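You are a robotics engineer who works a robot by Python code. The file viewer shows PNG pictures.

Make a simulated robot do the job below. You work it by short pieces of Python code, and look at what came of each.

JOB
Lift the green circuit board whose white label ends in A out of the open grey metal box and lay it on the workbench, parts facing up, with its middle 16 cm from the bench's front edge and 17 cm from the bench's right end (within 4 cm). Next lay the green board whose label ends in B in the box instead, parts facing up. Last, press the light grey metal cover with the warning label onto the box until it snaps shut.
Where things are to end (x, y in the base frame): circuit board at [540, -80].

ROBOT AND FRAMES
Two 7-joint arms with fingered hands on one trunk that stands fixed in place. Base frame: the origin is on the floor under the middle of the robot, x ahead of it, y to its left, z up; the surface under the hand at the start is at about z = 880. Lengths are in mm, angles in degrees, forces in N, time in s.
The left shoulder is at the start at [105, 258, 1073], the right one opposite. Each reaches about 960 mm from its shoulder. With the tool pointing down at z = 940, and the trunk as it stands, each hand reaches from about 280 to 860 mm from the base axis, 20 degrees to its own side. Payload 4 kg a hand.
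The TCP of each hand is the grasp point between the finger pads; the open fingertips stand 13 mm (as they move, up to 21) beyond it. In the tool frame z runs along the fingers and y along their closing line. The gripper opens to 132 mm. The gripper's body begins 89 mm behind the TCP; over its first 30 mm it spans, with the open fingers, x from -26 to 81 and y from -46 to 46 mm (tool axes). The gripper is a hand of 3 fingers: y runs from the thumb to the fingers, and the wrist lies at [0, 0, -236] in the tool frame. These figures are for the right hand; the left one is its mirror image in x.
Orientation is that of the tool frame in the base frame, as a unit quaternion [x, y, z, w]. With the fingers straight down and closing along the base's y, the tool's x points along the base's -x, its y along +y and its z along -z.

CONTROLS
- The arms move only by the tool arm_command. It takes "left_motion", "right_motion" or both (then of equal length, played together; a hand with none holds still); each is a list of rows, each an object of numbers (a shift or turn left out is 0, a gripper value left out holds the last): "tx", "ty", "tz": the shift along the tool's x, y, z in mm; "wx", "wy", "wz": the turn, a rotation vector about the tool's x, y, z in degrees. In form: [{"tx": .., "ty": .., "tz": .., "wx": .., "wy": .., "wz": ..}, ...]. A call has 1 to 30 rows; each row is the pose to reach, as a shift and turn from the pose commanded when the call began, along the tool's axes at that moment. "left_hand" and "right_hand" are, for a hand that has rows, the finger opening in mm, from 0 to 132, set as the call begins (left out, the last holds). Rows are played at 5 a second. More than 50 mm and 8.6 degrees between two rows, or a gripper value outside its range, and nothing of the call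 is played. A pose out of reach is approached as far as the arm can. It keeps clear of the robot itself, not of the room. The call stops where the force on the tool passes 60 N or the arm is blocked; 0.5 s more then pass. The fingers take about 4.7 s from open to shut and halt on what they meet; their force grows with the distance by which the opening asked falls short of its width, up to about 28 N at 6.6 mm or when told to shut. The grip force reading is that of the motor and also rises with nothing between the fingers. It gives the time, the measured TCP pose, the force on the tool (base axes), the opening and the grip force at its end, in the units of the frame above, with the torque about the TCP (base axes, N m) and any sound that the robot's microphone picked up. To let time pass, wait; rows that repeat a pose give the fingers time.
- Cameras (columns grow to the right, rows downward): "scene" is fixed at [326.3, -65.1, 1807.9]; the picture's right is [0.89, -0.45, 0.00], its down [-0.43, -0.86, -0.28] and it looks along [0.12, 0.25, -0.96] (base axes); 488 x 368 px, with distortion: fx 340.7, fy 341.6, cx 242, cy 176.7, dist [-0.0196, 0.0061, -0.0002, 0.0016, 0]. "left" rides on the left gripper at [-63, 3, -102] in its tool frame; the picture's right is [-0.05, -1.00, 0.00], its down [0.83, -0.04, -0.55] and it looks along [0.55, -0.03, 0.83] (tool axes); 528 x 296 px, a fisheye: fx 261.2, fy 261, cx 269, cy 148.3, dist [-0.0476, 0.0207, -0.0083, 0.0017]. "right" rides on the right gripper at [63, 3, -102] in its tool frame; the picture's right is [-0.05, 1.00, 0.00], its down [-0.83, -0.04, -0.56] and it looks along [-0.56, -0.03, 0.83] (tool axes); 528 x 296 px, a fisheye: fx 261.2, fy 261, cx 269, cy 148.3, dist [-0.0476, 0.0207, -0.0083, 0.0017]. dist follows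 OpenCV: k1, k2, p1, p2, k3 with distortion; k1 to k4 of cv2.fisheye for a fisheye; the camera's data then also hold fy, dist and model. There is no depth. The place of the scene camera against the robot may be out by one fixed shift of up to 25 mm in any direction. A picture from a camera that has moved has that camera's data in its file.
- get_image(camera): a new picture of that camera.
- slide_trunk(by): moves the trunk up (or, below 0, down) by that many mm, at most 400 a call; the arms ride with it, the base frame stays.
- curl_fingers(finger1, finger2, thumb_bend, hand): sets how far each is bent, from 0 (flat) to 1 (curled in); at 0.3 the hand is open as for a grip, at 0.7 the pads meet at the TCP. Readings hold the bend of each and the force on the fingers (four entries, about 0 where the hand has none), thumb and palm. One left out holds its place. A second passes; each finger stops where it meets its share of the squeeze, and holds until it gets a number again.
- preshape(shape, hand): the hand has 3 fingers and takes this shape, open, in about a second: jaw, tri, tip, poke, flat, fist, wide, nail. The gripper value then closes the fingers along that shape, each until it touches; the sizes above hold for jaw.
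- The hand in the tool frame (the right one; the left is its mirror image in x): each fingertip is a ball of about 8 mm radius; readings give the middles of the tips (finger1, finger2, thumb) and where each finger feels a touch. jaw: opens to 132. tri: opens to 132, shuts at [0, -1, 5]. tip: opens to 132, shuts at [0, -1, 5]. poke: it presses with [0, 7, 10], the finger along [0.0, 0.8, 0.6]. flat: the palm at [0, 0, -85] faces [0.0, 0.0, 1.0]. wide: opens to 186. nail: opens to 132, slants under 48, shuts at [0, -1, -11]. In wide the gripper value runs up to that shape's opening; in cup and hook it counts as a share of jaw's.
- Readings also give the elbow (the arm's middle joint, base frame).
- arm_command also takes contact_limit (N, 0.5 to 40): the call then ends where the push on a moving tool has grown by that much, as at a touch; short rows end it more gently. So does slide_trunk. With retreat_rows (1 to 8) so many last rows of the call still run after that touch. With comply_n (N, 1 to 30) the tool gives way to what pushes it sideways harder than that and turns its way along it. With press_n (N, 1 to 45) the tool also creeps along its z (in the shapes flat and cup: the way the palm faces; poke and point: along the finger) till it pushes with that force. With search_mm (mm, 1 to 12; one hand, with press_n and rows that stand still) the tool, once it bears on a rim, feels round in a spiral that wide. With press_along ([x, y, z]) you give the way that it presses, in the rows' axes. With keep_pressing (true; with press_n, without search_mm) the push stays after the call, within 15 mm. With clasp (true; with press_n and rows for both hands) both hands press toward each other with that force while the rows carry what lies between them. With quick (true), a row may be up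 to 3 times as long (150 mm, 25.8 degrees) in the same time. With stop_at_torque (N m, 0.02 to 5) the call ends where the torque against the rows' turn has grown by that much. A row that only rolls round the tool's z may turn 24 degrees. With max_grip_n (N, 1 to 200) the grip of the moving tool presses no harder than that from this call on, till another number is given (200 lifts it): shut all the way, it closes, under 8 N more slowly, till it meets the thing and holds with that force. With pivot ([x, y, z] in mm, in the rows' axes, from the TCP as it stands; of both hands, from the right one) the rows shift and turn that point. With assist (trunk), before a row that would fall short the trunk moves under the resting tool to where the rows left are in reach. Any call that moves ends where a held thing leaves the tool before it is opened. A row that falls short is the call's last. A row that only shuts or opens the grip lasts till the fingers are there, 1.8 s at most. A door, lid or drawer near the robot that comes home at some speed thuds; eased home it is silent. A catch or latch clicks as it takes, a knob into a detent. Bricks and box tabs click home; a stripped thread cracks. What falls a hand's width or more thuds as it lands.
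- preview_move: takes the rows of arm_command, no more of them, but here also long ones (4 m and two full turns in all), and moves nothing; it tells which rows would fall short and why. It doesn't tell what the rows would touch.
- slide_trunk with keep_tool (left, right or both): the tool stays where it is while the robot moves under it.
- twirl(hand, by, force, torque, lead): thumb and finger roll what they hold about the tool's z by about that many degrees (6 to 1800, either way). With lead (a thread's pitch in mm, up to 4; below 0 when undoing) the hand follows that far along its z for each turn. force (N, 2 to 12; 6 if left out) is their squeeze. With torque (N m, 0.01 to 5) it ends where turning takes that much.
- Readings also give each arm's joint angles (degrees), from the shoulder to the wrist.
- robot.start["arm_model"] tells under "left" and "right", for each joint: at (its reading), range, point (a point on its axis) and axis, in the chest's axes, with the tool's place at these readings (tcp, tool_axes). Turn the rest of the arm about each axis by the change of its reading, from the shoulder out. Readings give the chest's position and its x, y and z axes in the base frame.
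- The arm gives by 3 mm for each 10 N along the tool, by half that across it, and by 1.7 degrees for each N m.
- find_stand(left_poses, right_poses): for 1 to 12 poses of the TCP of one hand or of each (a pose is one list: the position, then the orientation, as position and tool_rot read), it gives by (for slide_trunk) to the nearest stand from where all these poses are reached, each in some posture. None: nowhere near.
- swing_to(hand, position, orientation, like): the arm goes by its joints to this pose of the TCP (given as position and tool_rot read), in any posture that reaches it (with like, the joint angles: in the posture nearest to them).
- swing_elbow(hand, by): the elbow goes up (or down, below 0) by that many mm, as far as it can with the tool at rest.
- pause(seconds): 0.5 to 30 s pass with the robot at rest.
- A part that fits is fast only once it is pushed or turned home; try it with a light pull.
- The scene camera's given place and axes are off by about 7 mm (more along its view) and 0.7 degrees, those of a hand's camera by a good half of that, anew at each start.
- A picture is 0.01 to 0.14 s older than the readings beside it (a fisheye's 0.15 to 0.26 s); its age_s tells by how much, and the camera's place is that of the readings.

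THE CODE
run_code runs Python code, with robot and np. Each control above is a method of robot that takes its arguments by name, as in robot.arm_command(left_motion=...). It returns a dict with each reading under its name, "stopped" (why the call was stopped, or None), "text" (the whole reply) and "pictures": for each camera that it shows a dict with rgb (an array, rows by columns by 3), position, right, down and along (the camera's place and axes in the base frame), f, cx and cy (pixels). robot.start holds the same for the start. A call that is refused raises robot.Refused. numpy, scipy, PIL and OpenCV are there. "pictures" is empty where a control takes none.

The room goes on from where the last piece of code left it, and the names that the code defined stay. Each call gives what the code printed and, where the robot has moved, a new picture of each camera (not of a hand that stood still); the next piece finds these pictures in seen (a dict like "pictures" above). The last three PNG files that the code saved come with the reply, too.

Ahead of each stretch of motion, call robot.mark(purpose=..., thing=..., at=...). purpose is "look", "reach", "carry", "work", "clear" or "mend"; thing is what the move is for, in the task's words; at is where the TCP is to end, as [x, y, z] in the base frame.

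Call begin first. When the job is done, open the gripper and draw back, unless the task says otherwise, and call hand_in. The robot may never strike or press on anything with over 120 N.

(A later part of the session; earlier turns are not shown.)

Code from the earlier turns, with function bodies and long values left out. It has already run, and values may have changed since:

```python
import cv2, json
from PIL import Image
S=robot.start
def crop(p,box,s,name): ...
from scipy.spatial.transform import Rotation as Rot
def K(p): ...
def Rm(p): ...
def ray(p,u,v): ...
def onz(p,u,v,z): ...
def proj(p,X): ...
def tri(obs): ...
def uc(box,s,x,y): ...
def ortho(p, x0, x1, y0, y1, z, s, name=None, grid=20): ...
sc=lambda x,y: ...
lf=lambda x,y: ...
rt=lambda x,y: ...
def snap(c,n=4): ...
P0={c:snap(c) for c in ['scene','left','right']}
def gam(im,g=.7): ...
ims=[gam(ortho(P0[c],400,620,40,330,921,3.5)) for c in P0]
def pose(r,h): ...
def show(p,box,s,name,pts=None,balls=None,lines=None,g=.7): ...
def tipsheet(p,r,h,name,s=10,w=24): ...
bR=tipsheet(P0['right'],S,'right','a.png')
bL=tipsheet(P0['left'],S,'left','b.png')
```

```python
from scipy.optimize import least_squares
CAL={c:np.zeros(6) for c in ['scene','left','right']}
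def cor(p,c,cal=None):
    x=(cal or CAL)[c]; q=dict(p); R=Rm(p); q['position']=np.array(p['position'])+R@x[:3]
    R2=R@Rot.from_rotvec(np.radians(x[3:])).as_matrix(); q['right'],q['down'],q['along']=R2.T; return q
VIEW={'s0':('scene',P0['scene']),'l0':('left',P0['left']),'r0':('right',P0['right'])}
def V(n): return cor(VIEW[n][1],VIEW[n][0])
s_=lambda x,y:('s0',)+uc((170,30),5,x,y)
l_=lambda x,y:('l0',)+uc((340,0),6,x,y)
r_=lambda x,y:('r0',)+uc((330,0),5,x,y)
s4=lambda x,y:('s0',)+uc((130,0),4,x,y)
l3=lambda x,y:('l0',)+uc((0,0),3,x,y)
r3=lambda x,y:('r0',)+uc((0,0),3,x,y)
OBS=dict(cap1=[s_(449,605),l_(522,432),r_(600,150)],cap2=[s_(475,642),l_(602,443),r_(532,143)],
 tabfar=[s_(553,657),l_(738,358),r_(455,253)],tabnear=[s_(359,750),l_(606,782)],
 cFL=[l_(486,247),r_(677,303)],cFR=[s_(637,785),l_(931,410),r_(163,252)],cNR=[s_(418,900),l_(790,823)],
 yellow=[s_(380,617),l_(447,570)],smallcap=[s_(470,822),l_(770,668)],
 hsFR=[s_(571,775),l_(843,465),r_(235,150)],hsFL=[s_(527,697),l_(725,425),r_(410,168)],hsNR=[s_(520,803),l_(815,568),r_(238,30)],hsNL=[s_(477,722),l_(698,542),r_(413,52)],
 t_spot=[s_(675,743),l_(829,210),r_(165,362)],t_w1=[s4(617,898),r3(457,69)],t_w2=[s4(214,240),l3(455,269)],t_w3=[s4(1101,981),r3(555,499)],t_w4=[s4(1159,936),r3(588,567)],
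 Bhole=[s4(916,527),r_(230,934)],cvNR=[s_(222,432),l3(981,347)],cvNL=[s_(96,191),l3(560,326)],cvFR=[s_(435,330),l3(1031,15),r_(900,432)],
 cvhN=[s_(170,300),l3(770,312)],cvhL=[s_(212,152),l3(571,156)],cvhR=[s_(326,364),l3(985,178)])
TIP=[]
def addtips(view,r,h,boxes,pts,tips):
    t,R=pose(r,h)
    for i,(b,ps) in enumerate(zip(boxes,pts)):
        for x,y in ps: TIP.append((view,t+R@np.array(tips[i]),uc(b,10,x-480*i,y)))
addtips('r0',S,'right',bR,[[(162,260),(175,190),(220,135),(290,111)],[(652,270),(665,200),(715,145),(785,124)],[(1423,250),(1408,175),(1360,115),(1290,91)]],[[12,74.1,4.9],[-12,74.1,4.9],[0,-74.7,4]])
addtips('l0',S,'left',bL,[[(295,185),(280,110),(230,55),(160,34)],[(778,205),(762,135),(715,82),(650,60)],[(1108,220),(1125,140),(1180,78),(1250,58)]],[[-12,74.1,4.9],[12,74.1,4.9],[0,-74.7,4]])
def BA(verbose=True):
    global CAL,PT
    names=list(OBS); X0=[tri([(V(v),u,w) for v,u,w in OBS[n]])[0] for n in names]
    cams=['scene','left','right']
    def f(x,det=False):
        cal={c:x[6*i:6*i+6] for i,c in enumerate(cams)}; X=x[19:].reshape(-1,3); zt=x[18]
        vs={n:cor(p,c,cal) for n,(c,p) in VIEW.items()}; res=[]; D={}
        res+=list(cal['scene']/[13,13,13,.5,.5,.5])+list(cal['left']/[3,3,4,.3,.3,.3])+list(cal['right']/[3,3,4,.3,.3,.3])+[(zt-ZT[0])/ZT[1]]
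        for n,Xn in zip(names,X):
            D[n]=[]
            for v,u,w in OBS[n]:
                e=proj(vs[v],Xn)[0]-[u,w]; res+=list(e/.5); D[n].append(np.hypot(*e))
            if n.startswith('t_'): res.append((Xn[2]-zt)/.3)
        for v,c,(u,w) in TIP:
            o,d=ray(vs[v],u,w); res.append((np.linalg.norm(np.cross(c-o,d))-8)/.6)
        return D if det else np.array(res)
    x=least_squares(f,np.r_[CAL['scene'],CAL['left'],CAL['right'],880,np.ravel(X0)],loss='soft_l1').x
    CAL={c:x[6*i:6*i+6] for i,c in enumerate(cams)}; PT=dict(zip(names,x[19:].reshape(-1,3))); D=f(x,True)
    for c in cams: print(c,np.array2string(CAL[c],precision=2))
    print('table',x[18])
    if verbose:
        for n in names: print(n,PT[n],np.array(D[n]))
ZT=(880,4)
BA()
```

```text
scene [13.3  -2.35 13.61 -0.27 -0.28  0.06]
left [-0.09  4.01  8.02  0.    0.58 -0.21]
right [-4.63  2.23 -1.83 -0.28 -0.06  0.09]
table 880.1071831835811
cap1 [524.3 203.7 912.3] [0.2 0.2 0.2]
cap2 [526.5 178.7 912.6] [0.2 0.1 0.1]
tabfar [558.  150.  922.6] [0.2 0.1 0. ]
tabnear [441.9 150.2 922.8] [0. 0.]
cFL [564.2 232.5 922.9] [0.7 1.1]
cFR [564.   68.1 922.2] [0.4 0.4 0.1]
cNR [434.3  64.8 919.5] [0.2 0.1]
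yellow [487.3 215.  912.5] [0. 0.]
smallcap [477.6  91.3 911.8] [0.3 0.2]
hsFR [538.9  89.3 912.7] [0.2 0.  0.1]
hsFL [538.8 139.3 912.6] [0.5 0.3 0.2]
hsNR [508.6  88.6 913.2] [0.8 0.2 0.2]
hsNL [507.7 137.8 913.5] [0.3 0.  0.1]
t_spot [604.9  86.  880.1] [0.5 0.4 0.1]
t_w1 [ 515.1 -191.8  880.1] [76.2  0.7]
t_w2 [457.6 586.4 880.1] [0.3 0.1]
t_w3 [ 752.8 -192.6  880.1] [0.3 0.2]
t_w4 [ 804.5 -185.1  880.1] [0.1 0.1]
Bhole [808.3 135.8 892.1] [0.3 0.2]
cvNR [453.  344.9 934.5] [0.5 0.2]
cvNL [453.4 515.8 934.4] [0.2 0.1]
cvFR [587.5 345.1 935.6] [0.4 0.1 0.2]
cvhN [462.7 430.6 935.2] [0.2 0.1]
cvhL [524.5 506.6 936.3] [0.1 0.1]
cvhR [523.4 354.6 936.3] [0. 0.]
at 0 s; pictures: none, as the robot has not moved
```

```python
del OBS['t_w1']; BA(False)
ring=[s4(*a) for a in [(1170,385),(1260,425),(1340,540),(1382,660),(1390,760),(1362,860),(1290,912),(1090,425),(1045,500),(1200,900)]]+[r3(*a) for a in [(535,780),(620,730),(780,697),(900,715),(1030,775),(1130,870)]]
def f(x):
    n=np.array([np.cos(x[4])*np.cos(x[5]),np.sin(x[4])*np.cos(x[5]),np.sin(x[5])]);r=[]
    for v,u,w in ring:
        o,d=ray(V(v),u,w); a=np.cross(n,[0,0,1]);a/=np.linalg.norm(a);b=np.cross(n,a);t=np.linspace(0,2*np.pi,2000)[:,None]
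        C=x[:3]+x[3]*(a*np.cos(t)+b*np.sin(t)); r.append(np.linalg.norm(np.cross(C-o,d),axis=1).min())
    return r
o=least_squares(f,[780,-60,1130,130,0,0],x_scale=[1,1,1,1,.01,.01]);print(o.x,np.degrees(o.x[4:]),o.fun)
print('edge',[onz(V(v),u,w,880) for v,u,w in [l3(300,403),l3(900,432),l3(1567,470),r3(345,20),r3(480,560),('s0',291,335)]])
print('B',[onz(V(v),u,w,892) for v,u,w in [s_(701,349),s_(956,374),s_(954,518),s_(692,491)]])
print('Bhs',[onz(V(v),u,w,912) for v,u,w in [s_(862,363),s_(943,369),s_(940,417),s_(857,410)]])
def Rdown(yaw):  # yaw = heading of tool y in base
    y=np.array([np.cos(np.radians(yaw)),np.sin(np.radians(yaw)),0]);z=np.array([0,0,-1.]);return np.c_[np.cross(y,z),y,z]
LAST=S
def rows_for(h,poses,r=None):
    t,R=pose(r or LAST,h); out=[]
    for p,Q in poses:
        d=R.T@(np.array(p)-t); w=np.degrees(Rot.from_matrix(R.T@Q).as_rotvec())
        out.append(dict(zip(['tx','ty','tz','wx','wy','wz'],map(float,np.r_[d,w]))))
    return out
print(robot.preview_move(right_motion=rows_for('right',[([523,100,990],Rdown(180)),([523,114,915],Rdown(180)),([523,114,980],Rdown(180)),([563,-116,915],Rdown(180))]))['text'])
for yaw in (57,237):
    print(yaw,robot.preview_move(left_motion=rows_for('left',[([800,205,1000],Rdown(yaw)),([800,205,915],Rdown(yaw)),([800,205,980],Rdown(yaw)),([523,114,980],Rdown(yaw-57)),([523,114,915],Rdown(yaw-57))]))['text'])
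```

```text
scene [10.55  0.86 16.23 -0.05 -0.16  0.15]
left [ 0.29  4.03  8.14 -0.01  0.42 -0.18]
right [-4.71  2.77 -1.83 -0.04 -0.04  0.09]
table 879.551235153708
[ 753.1  -41.  1152.2  131.1   -0.2   -0. ] [-13.8  -0.5] [1.6 0.5 1.8 0.6 0.7 1.4 1.2 0.8 2.4 0.6 0.1 0.6 1.5 0.1 1.5 2.1]
edge [array([377.9, 708.6, 880. ]), array([375.5, 363.9, 880. ]), array([ 376.1, -245.9,  880. ]), array([ 475.8, -248.8,  880. ]), array([ 796.6, -255.6,  880. ]), array([ 377.6, -248. ,  880. ])]
B [array([733.7, 286.2, 892. ]), array([858.9, 205.1, 892. ]), array([809.3, 128.4, 892. ]), array([684.1, 210. , 892. ])]
Bhs [array([802.9, 229.2, 912. ]), array([842.4, 205.1, 912. ]), array([824.7, 180.2, 912. ]), array([784.9, 205.1, 912. ])]
every row is in reach
right fingertips at the last pose, as now bent (base frame): [[488.0, -129.0, 910.0], [488.0, -105.0, 910.0], [637.0, -117.0, 912.0]]
57 every row is in reach
left fingertips at the last pose, as now bent (base frame): [[595.0, 101.0, 912.0], [595.0, 125.0, 912.0], [446.0, 112.0, 913.0]]
237 left hand would fall short: row 1, 2, 3, 4, 5 (row 1: joint 1, 3, 7 at its end (1 is at the shoulder); short by 224.0 mm and 91.0 degrees; another posture of the arm reaches the last pose; with assist the robot looks for a place from which the rows are in reach)
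left fingertips at the last pose, as now bent (base frame): [[447.0, 124.0, 912.0], [447.0, 100.0, 912.0], [596.0, 113.0, 913.0]]
at 0 s; pictures: scene
```

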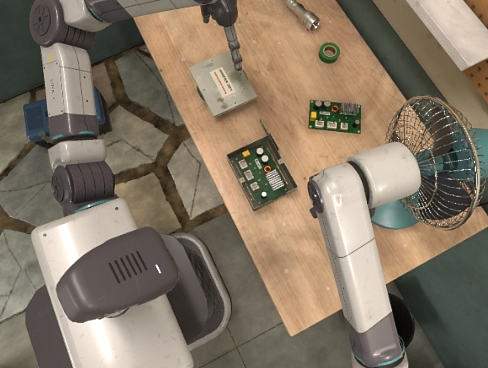

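```python
from scipy.spatial.transform import Slerp
from scipy.interpolate import splprep,splev
def bez(ctrl,s):
    c=[np.array(a,float) for a in ctrl]
    while len(c)>1: c=[(1-s)*a+s*b for a,b in zip(c[:-1],c[1:])]
    return c[0]
def ease(s): return .5*s+.5*(3*s*s-2*s**3)
def path(h,ctrl,Q,n,rs=(0,1),start=None):
    t,R=start or pose(LAST,h); sl=Slerp([0,1],Rot.from_matrix([R,Q])); out=[]
    for i in range(1,n+1):
        s=ease(i/n); out.append((bez([t]+list(ctrl),s),sl(np.clip((s-rs[0])/(rs[1]-rs[0]),0,1)).as_matrix()))
    return out
def rep(r,h):
    t,R=pose(r,h)
    print('t',r['time'],'stopped',r['stopped'],'pos',t,'yaw %.1f'%np.degrees(np.arctan2(R[1,1],R[0,1])),'tilt',np.degrees(R[:2,2]))
    print({k[len(h)+1:]:v for k,v in r.items() if k.startswith(h) and 'position' not in k and 'rot' not in k})
    for l in r['text'].split('\n'):
        if not l.startswith(('left_','right_','chest','trunk','time')): print('  >',l)
def go(h,poses,hand=None,**kw):
    global LAST
    a={h+'_motion':rows_for(h,poses)}
    if hand is not None: a[h+'_hand']=hand
    LAST=robot.arm_command(**a,**kw); rep(LAST,h); return LAST
robot.mark(purpose='reach',thing='green circuit board A',at=[523,114,975])
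go('right',path('right',[[530,100,1060],[523,114,975]],Rdown(180),16),hand=46)
VIEW['r1']=('right',snap('right')); R1=LAST
show(V('r1'),(60,0,480,296),4,'a.png',pts=[PT[k] for k in PT if k[:2] in('hs','ca','ta','cF','cN','ye','sm')])
```

```text
t 3.8 stopped None pos [524.1 116.2 974.4] yaw 179.8 tilt [0.  0.3]
{'ft_force': [0.0, -0.5, -0.2], 'moment': [-0.04, 0.01, 0.0], 'gripper_width': 46.3, 'grip_force': 0.1, 'shape': 'jaw', 'bend': [0.56, 0.56, 0.56], 'finger forces': [0.0, 0.0, 0.0, 0.0, 0.0, 0.0], 'fingertips': [[11.3, 31.6, 5.4], [-11.8, 30.6, 5.5], [-0.6, -32.3, 4.3]], 'joint angles': [119.7, 5.5, -81.5, 95.8, 103.6, -97.8, -87.8], 'elbow': [435.7, -259.5, 1153.3], "joints allow a turn about the tool's z of": [290.0, -80.0]}
  > right joints allow a turn about the tool's z of: [290.0, -80.0]
at 4 s; pictures: scene, right, a.png
```

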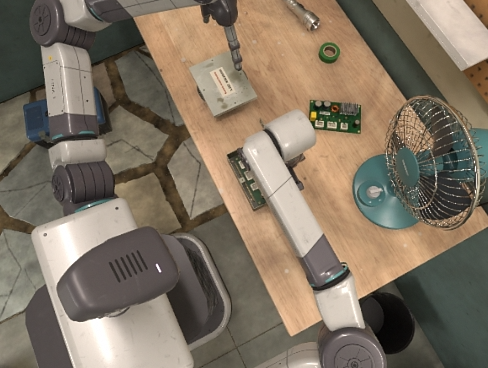

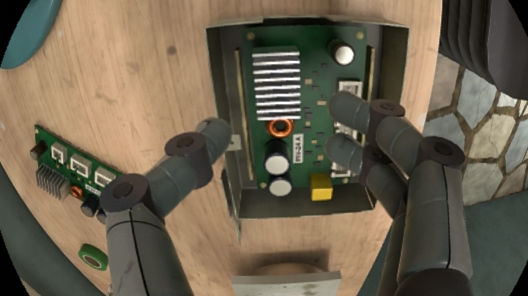

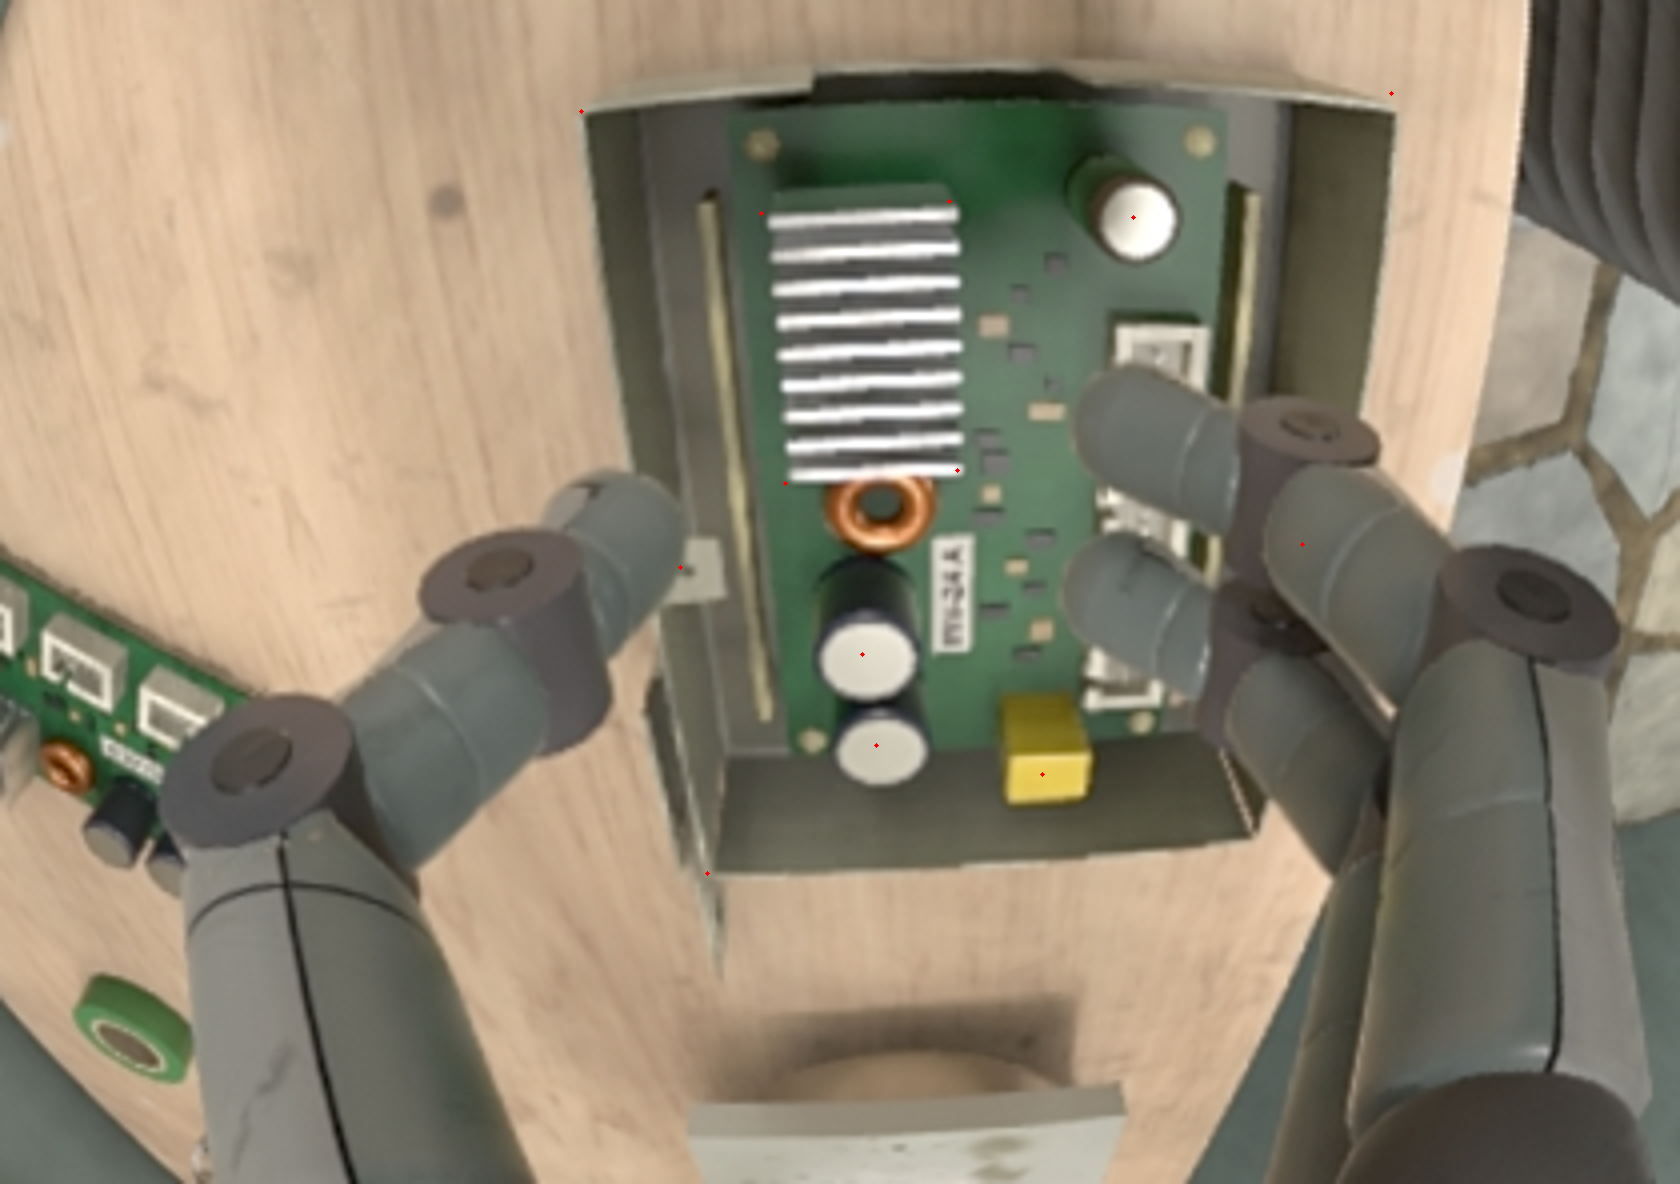

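```python
a=lambda x,y:('r1',)+uc((60,0),4,x,y)
for k,v in dict(cap1=a(881,750),cap2=a(868,660),tabfar=a(687,571),cFR=a(584,113),cFL=a(710,877),cNR=a(1396,110),yellow=a(1047,779),smallcap=a(1138,221),hsFR=a(768,214),hsNR=a(958,206),hsFL=a(791,483),hsNL=a(962,476),t_spot=a(447,202)).items(): OBS[k].append(v)
OBS['cNR']=OBS['cNR'][1:]
OBS['AhFR']=[a(762,144),l_(817,438),r_(175,140),s_(579,798)]
OBS['AhNR']=[a(1200,141),l_(735,696),s_(447,863)]
OBS['AhFL']=[a(812,741),r_(592,194)]
OBS['AhNL']=[a(1142,721),s_(334,645)]
OBS['cNL']=[a(1256,835),s_(284,622)]
OBS['railFR']=[a(707,202),l_(810,402),r_(207,181)]
OBS['railFL']=[a(766,720),r_(570,228)]
OBS['cvFR'].append(a(691,1136)); OBS['cvNR'].append(a(1126,1113))
OBS['cvFRb']=[a(692,1104),r_(880,418)]
OBS['floorFL']=[a(727,757),r_(598,262)]
BA()
def intool(view,r,h,u,v,x):
    t,R=pose(r,h);o,d=ray(V(view),u,v);o=R.T@(o-t);d=R.T@d;return o+d*(x-o[0])/d[0]
for hw in (9,11):
  for n,p,x in [('thumb dist',(500,570),0),('  edge',(419,598),0),('  edge',(585,560),0),('thumb mid',(252,760),0),('  edge',(160,800),0),('f dist',(1310,425),12),(' edge',(1380,445),12),('f mid',(1535,595),12)]:
    print(n,intool('r1',R1,'right',*a(*p)[1:],x+hw))
t,R=pose(R1,'right');show(V('r1'),(60,0,480,296),4,'a.png',balls=[t+R@np.array(x) for x in [[12,31.1,5.3],[-12,31.1,5.3],[0,-31.9,4.3]]])
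```

```text
scene [10.57  1.29 16.92 -0.03 -0.2   0.2 ]
left [-0.12  3.67  8.19 -0.23  0.55 -0.13]
right [-5.14  2.83 -2.26  0.08 -0.02  0.22]
table 880.5682718745245
cap1 [523.1 204.2 913.1] [0.2 0.1 0.3 0.1]
cap2 [525.  179.3 913.4] [0.2 0.  0.3 0.2]
tabfar [556.5 150.3 922.9] [0.2 0.  0.2 0.2]
tabnear [440.7 150.7 923.6] [0. 0.]
cFL [563.2 232.8 923.4] [0.5 1.1 0.1]
cFR [562.7  68.2 922.5] [0.  0.6 0.1 0.1]
cNR [434.3  67.8 922.6] [0. 0.]
yellow [486.2 215.6 913.5] [0.1 0.1 0. ]
smallcap [476.3  92.1 912.8] [0.2 0.2 0. ]
hsFR [537.2  89.4 913. ] [0.4 0.1 0.4 0.2]
hsFL [537.2 139.3 912.7] [0.4 0.4 0.6 0.2]
hsNR [506.8  89.2 913.9] [0.7 0.4 0.4 0.2]
hsNL [506.5 138.4 914.3] [0.4 0.1 0.2 0.2]
t_spot [603.6  86.3 880.6] [0.2 0.6 0.2 0.3]
t_w2 [457.  586.3 880.6] [0.1 0. ]
t_w3 [ 749.4 -191.6  880.6] [0.3 0.2]
t_w4 [ 800.6 -184.2  880.6] [0.1 0.1]
Bhole [807.1 135.9 891. ] [0.2 0.1]
cvNR [452.  345.1 935.4] [0.6 0.1 0.2]
cvNL [453.  515.6 935.3] [0.3 0.1]
cvFR [586.3 345.3 936.1] [0.3 0.2 0.3 0.7]
cvhN [462.  430.6 935.8] [0.1 0. ]
cvhL [524.  506.3 937.1] [0.1 0. ]
cvhR [522.5 354.6 936.6] [0. 0.]
AhFR [538.9  80.8 892.2] [0.2 0.1 0.4 0.1]
AhNR [458.6  80.9 892.3] [0.2 0.5 0.1]
AhFL [539.2 219.4 892.3] [0.2 0.3]
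AhNL [458.8 218.6 892.9] [0.  0.1]
cNL [435.1 231.1 923. ] [0.2 0.9]
railFR [549.2  90.3 894.3] [0.3 0.3 0.3]
railFL [549.1 207.4 897.9] [0.1 0.2]
cvFRb [587.4 351.6 920.8] [0.1 0.2]
floorFL [562.4 233.9 881.3] [0.3 0.7]
thumb dist [  9.  -38.8 -15. ]
  edge [  9.  -46.8 -19.7]
  edge [  9.  -29.4 -13.9]
thumb mid [  9.  -55.8 -45.1]
  edge [  9.  -64.  -50.9]
f dist [ 21.   46.8 -12.8]
 edge [ 21.   53.1 -17.6]
f mid [ 21.   55.5 -45.4]
thumb dist [ 11.  -37.4 -18.3]
  edge [ 11.  -45.1 -22.8]
  edge [ 11.  -28.4 -17.2]
thumb mid [ 11.  -53.7 -47.3]
  edge [ 11.  -61.7 -52.9]
f dist [ 23.   44.6 -17.1]
 edge [ 23.   50.7 -21.7]
f mid [ 23.   52.9 -48.2]
at 4 s; pictures: a.png
```

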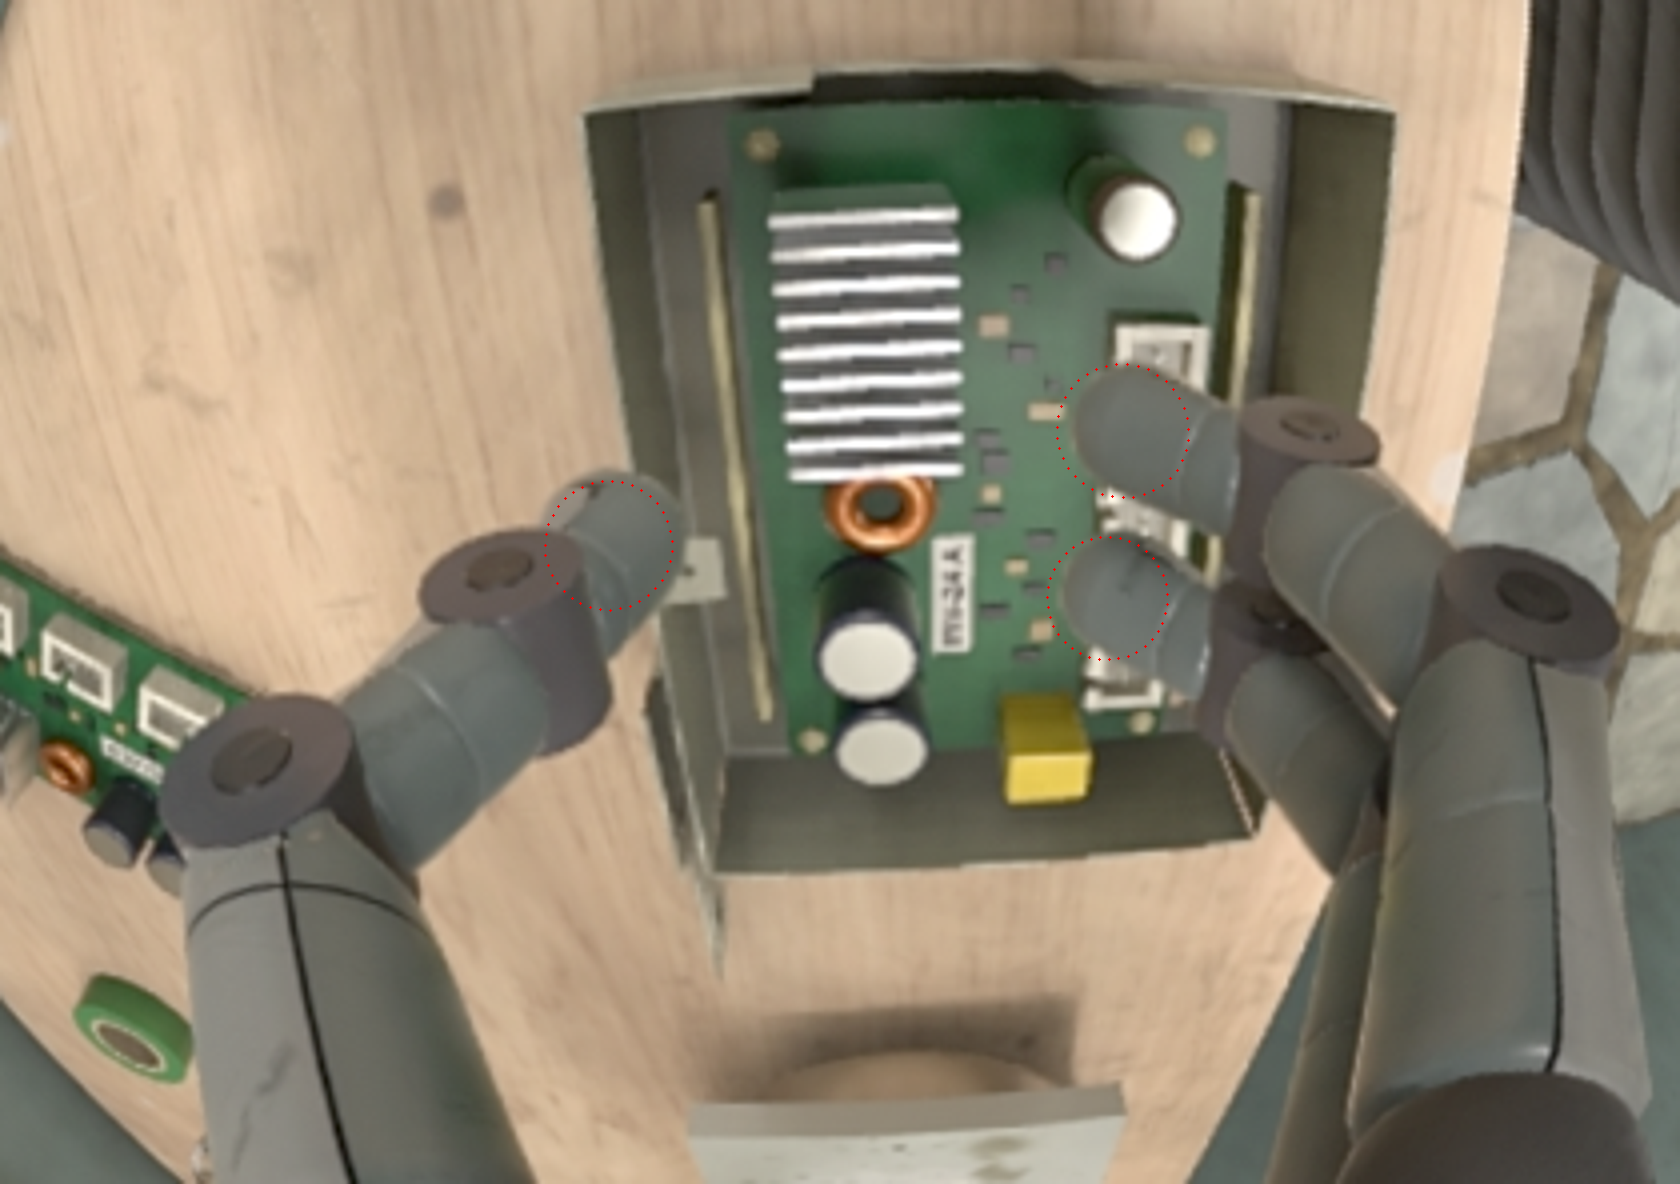

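```python
def lean(Q,axis,deg): return Rot.from_rotvec(np.radians(deg)*np.array(axis,float)).as_matrix()@Q
QA=lean(Rdown(180),[0,1,0],-3); print(QA[:,2]*100)
robot.mark(purpose='reach',thing='green circuit board A',at=[519,117,910])
go('right',path('right',[[519.2,117,940],[519.2,117,910]],QA,10,rs=(0,.6)),hand=38,contact_limit=4)
VIEW['r2']=('right',snap('right')); R2=LAST
show(V('r2'),(60,0,480,296),3,'a.png',pts=[PT[k] for k in PT if k[:2] in('hs','ca','ta','cF','cN','ye','sm')])
```

```text
[  5.2   0.  -99.9]
t 7.6 stopped None pos [517.9 113.2 912.2] yaw -179.9 tilt [ 2.9 -0.3]
{'ft_force': [0.9, 0.6, 1.0], 'moment': [0.0, 0.04, -0.01], 'gripper_width': 38.5, 'grip_force': 0.1, 'shape': 'jaw', 'bend': [0.59, 0.59, 0.58], 'finger forces': [0.5, 0.0, 0.1, 0.0, 0.1, 0.0], 'fingertips': [[12.7, 26.4, 5.0], [-11.3, 26.4, 5.8], [-0.3, -28.4, 4.3]], 'touch': [[17.9, 38.3, -2.3], None, None], 'joint angles': [115.7, 7.0, -87.0, 102.3, 96.5, -92.4, -84.4], 'elbow': [441.0, -267.9, 1125.7], "joints allow a turn about the tool's z of": [260.0, -80.0]}
  > right joints allow a turn about the tool's z of: [260.0, -80.0]
at 8 s; pictures: scene, right, a.png
```

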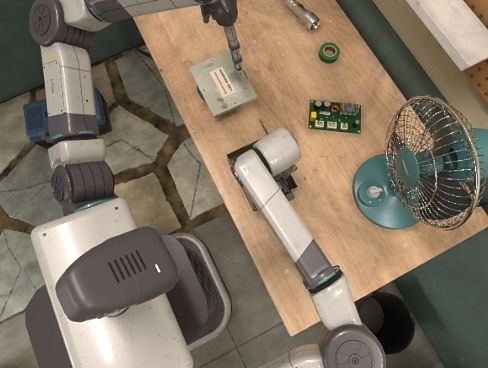

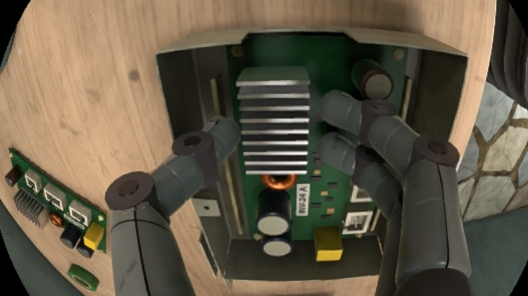

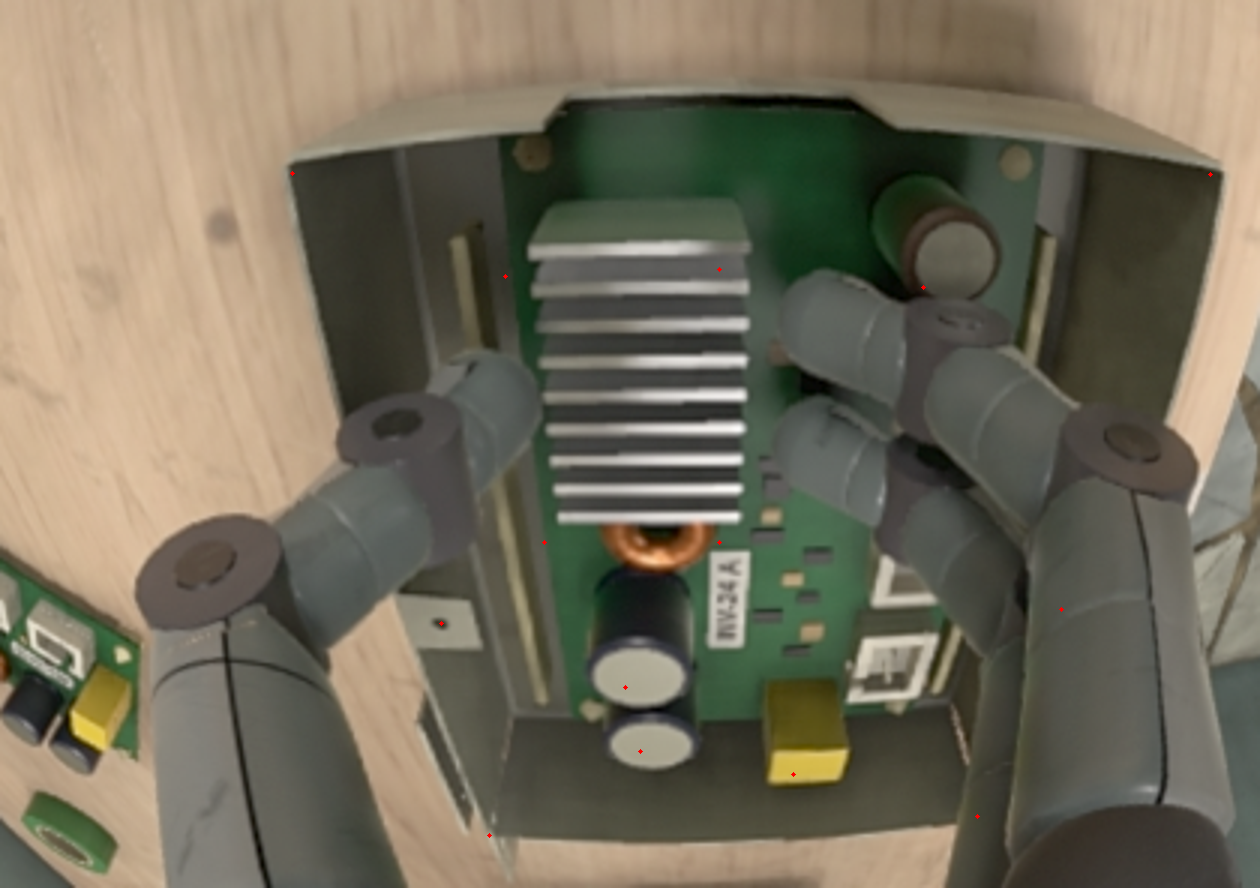

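```python
def H(t,R): M=np.eye(4);M[:3,:3]=R;M[:3,3]=t;return M
M=H([523,114,975],Rdown(180))@np.linalg.inv(H(*pose(R1,'right')))@H([519.2,117,910],QA)
CMD={'right':(M[:3,3],M[:3,:3]),'left':pose(S,'left')}; print(CMD['right'][0])
def rows_for(h,poses,r=None):
    t,R=CMD[h]; out=[]
    for p,Q in poses:
        d=R.T@(np.array(p)-t); w=np.degrees(Rot.from_matrix(R.T@Q).as_rotvec())
        out.append(dict(zip(['tx','ty','tz','wx','wy','wz'],map(float,np.round(np.r_[d,w],4)))))
    return out
def path(h,ctrl,Q,n,rs=(0,1),start=None):
    t,R=start or CMD[h]; sl=Slerp([0,1],Rot.from_matrix([R,Q])); out=[]
    for i in range(1,n+1):
        s=ease(i/n); out.append((bez([t]+list(ctrl),s),sl(np.clip((s-rs[0])/(rs[1]-rs[0]),0,1)).as_matrix()))
    return out
def go(h,poses,hand=None,**kw):
    global LAST
    a={h+'_motion':rows_for(h,poses)}
    if hand is not None: a[h+'_hand']=hand
    LAST=robot.arm_command(**a,**kw); rep(LAST,h)
    if LAST['stopped'] or 'press_n' in kw or 'comply_n' in kw: CMD[h]=pose(LAST,h)
    else: CMD[h]=(np.array(poses[-1][0],float),poses[-1][1])
    print('cmd',CMD[h][0]); return LAST
robot.mark(purpose='reach',thing='green circuit board A',at=[518,114,910])
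go('right',[CMD['right']]*3,hand=0,max_grip_n=20)
VIEW['r3']=('right',snap('right')); R3=LAST
show(V('r3'),(60,0,480,296),3,'a.png',pts=[PT[k] for k in PT if k[:2] in('hs','ca','ta','cF','cN','ye','sm','Ah')])
```

```text
[518.1 114.4 910.6]
t 9.2 stopped None pos [518.3 113.6 910.4] yaw -180.0 tilt [ 2.8 -0.2]
{'ft_force': [1.2, 0.5, -0.1], 'mean force': [0.32, -0.03, 0.4], 'moment': [-0.01, 0.05, -0.01], 'gripper_width': 27.2, 'grip_force': 20.5, 'shape': 'jaw', 'bend': [0.64, 0.65, 0.6], 'finger forces': [8.9, 8.6, 0.0, 0.1, 17.7, 0.0], 'fingertips': [[11.9, 17.8, 4.7], [-12.0, 16.7, 4.8], [0.0, -23.4, 3.3]], 'touch': [[12.1, 11.6, 5.1], [-11.0, 11.8, 4.7], [0.4, -17.9, 2.9]], 'joint angles': [115.7, 6.9, -87.0, 102.2, 96.5, -92.4, -84.5], 'elbow': [441.0, -267.9, 1125.7], "joints allow a turn about the tool's z of": [260.0, -80.0]}
  > right joints allow a turn about the tool's z of: [260.0, -80.0]
cmd [518.1 114.4 910.6]
at 9 s; pictures: scene, right, a.png
```

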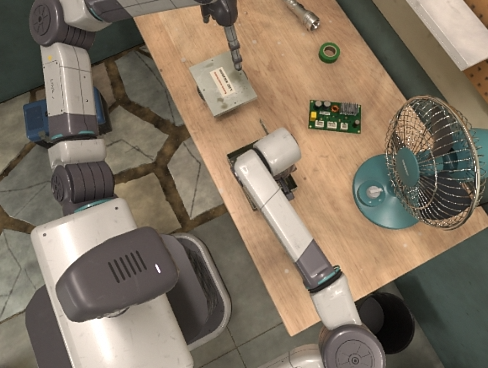

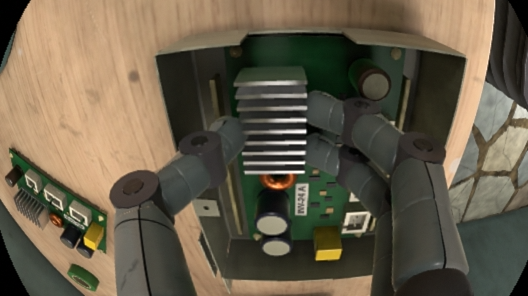

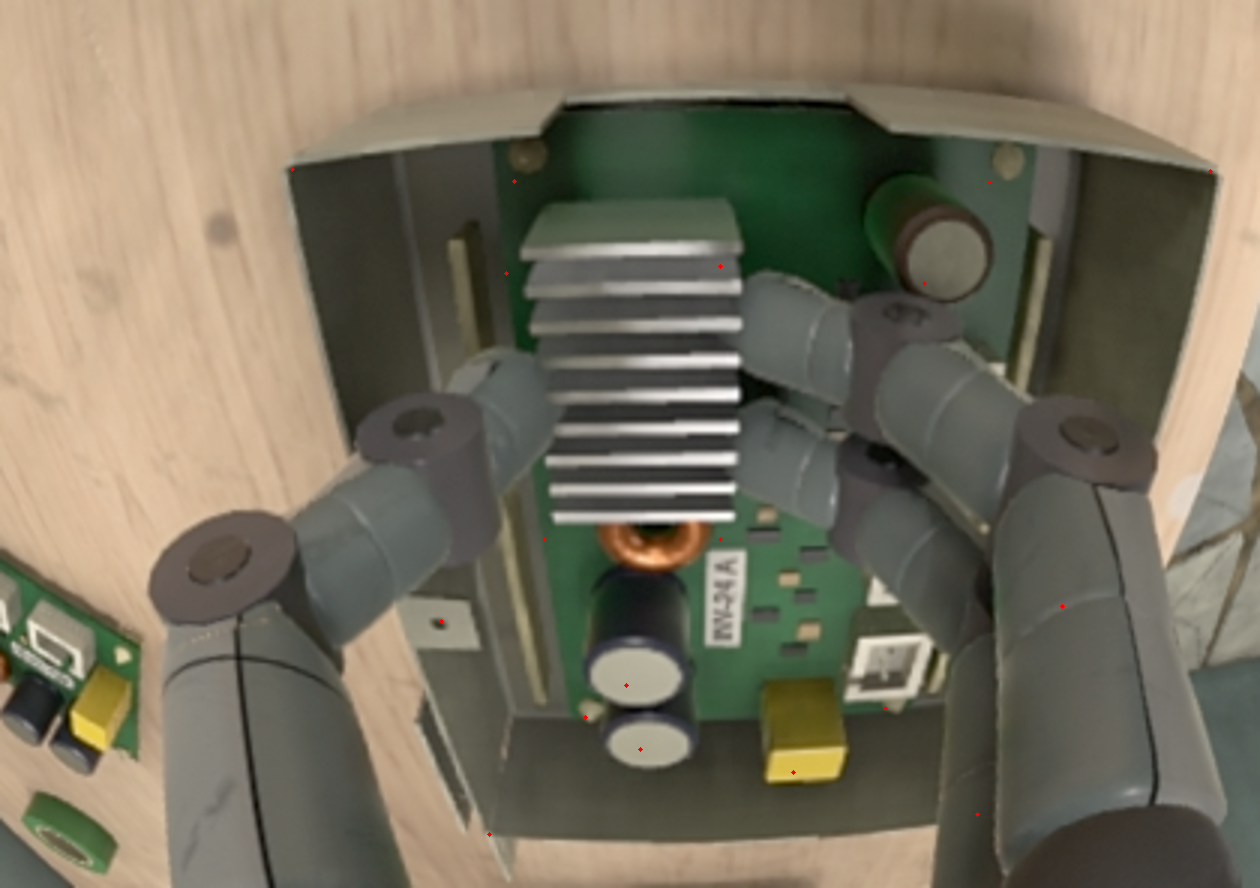

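```python
robot.mark(purpose='carry',thing='green circuit board A',at=[520,118,975])
go('right',path('right',[[520.5,118,914],[520.5,118,925],[520.5,118,975]],CMD['right'][1],10),contact_limit=6)
VIEW['r4']=('right',snap('right')); R4=LAST
show(V('r4'),(60,0,480,296),3,'a.png'); show(snap('left'),(340,0,528,160),5,'b.png')
```

```text
t 12.6 stopped None pos [520.3 118.1 975.8] yaw -180.0 tilt [ 2.9 -0.3]
{'ft_force': [-0.5, 0.0, -0.7], 'moment': [-0.06, -0.02, 0.0], 'gripper_width': 26.9, 'grip_force': 19.5, 'shape': 'jaw', 'bend': [0.64, 0.64, 0.6], 'finger forces': [9.2, 8.3, 0.0, 0.1, 17.3, 0.1], 'fingertips': [[11.9, 17.8, 4.7], [-11.6, 18.0, 4.6], [0.0, -23.4, 3.3]], 'touch': [[12.5, 12.9, 4.7], [-10.8, 11.9, 4.2], [0.0, -19.0, 2.7]], 'joint angles': [120.5, 5.3, -82.0, 97.9, 101.7, -97.5, -86.0], 'elbow': [435.3, -258.1, 1158.7], "joints allow a turn about the tool's z of": [290.0, -80.0]}
  > right joints allow a turn about the tool's z of: [290.0, -80.0]
cmd [520.5 118.  975. ]
at 13 s; pictures: scene, right, a.png, b.png
```

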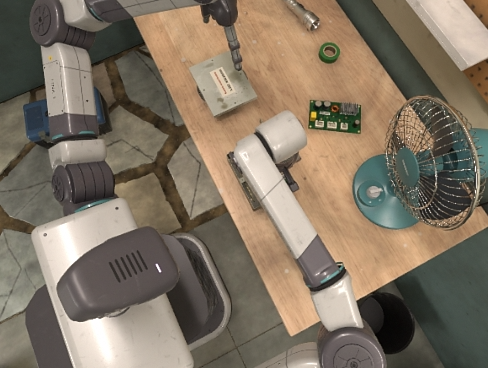

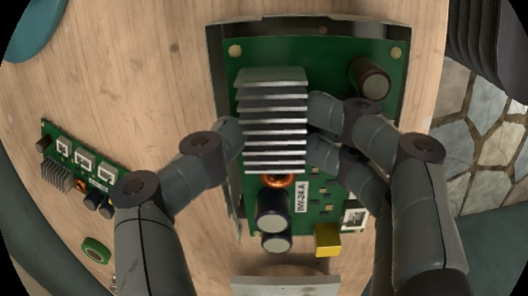

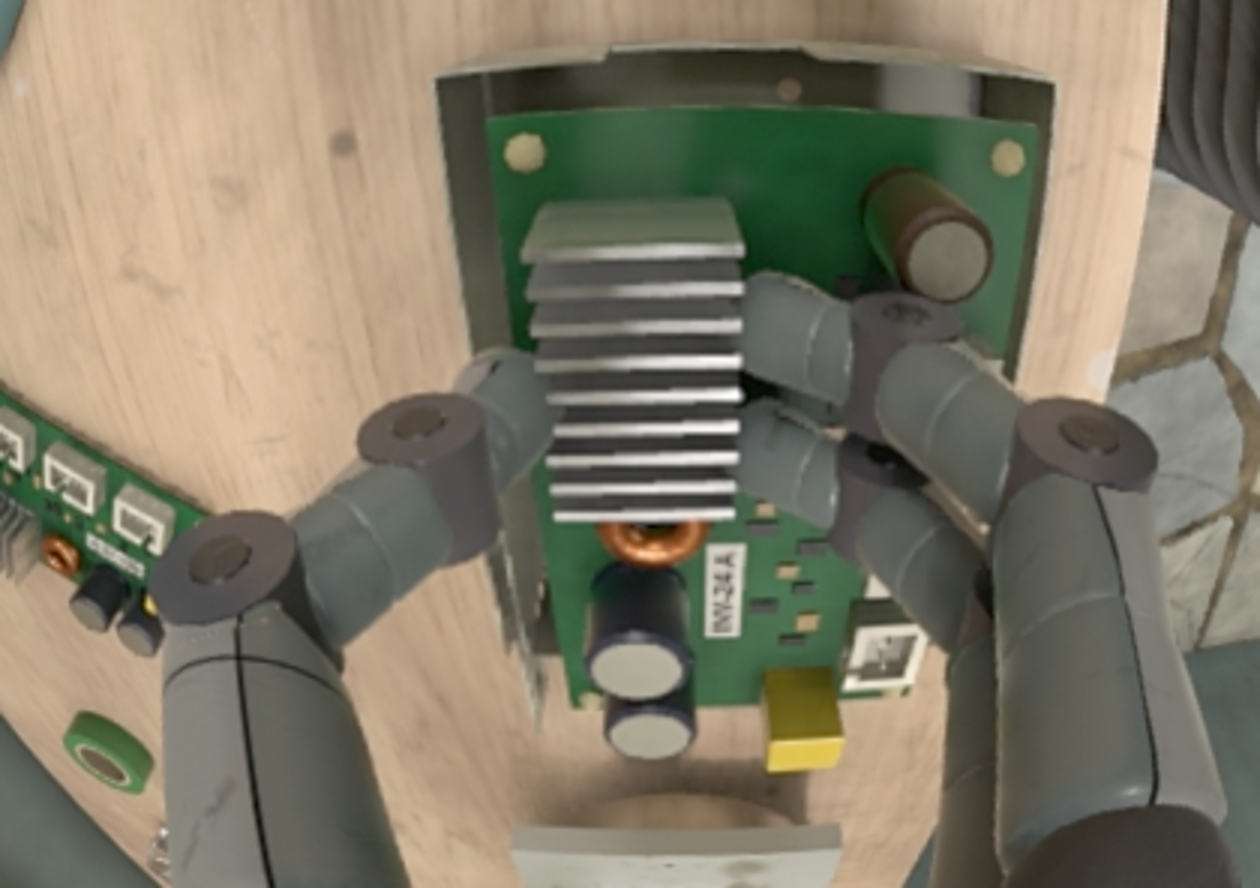

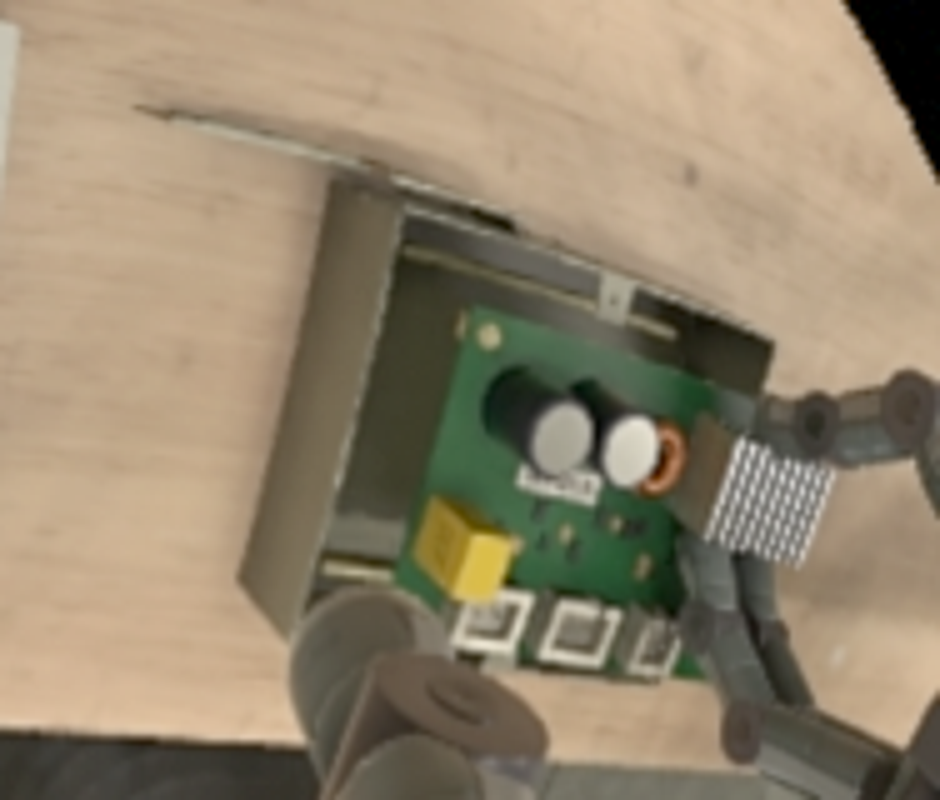

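```python
Q=lean(CMD['right'][1],[1,0,0],1.5)
pp=path('right',[[548,-40,980],[560.5,-112,985],[560.5,-112,922]],Q,13)
print([p.round().tolist() for p,_ in pp])
robot.mark(purpose='carry',thing='green circuit board A',at=[560,-112,905])
go('right',pp)
go('right',[(np.array([560.5,-112,z]),Q) for z in np.arange(919,897,-2.)],contact_limit=3)
VIEW['r5']=('right',snap('right')); R5=LAST
show(V('r5'),(60,0,480,296),3,'a.png'); VIEW['l1']=('left',snap('left'));show(V('l1'),(340,0,528,160),6,'b.png',pts=[PT[k] for k in PT if k[:2] in('ta','cF','cN')])
```

```text
[[524.0, 96.0, 976.0], [529.0, 69.0, 977.0], [534.0, 40.0, 977.0], [539.0, 10.0, 978.0], [544.0, -19.0, 977.0], [549.0, -45.0, 976.0], [553.0, -67.0, 972.0], [556.0, -84.0, 967.0], [558.0, -96.0, 959.0], [559.0, -105.0, 950.0], [560.0, -109.0, 940.0], [560.0, -112.0, 930.0], [560.0, -112.0, 922.0]]
t 14.3 stopped stopped in row 6 (right hand): the held thing left the tool; the commanded pose is now the measured one pos [546.3 -34.2 978.4] yaw -179.9 tilt [3.1 0.2]
{'ft_force': [0.5, 0.0, 0.2], 'moment': [0.01, -0.02, -0.02], 'gripper_width': 2.0, 'grip_force': 0.1, 'shape': 'jaw', 'bend': [0.7, 0.7, 0.69], 'finger forces': [0.1, 0.0, 0.0, 0.0, 0.1, 0.0], 'fingertips': [[11.6, 7.9, 4.9], [-11.9, 7.8, 4.8], [-0.1, -11.3, 4.1]], 'joint angles': [118.1, 28.8, -80.0, 113.2, 102.1, -99.6, -94.1], 'elbow': [410.2, -397.5, 1141.5], "joints allow a turn about the tool's z of": [290.0, -70.0]}
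  > right joints allow a turn about the tool's z of: [290.0, -70.0]
  > stopped in row 6 (right hand): the held thing left the tool; the commanded pose is now the measured one
cmd [546.3 -34.2 978.4]
Traceback (most recent call last):
  File "code13", line 7, in <module>
    go('right',[(np.array([560.5,-112,z]),Q) for z in np.arange(919,897,-2.)],contact_limit=3)
    ~~^^^^^^^^^^^^^^^^^^^^^^^^^^^^^^^^^^^^^^^^^^^^^^^^^^^^^^^^^^^^^^^^^^^^^^^^^^^^^^^^^^^^^^^^
  File "code11", line 20, in go
    LAST=robot.arm_command(**a,**kw); rep(LAST,h)
Refused: row 1 steps farther than a row can; nothing moved
at 14 s; pictures: scene, right
```

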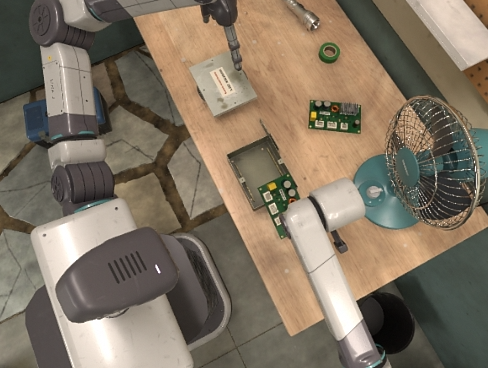

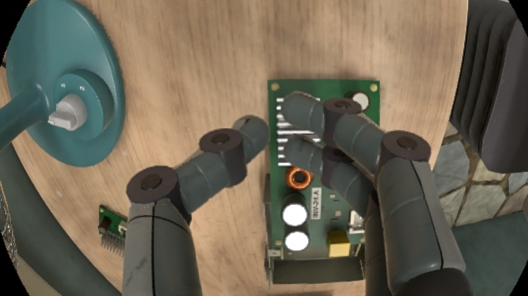

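```python
R5=LAST
VIEW['r5']=('right',snap('right'));VIEW['l1']=('left',snap('left'));VIEW['s1']=('scene',snap('scene'))
bp=[PT[k] for k in PT if k[:2] in('ta','cF','cN')]
show(V('r5'),(220,50,420,296),5,'a.png',pts=bp); show(V('l1'),(360,0,528,160),7,'b.png',pts=bp); show(V('s1'),(210,110,350,260),7,'c.png',pts=bp)
```

```text
at 14 s; pictures: a.png, b.png, c.png
```

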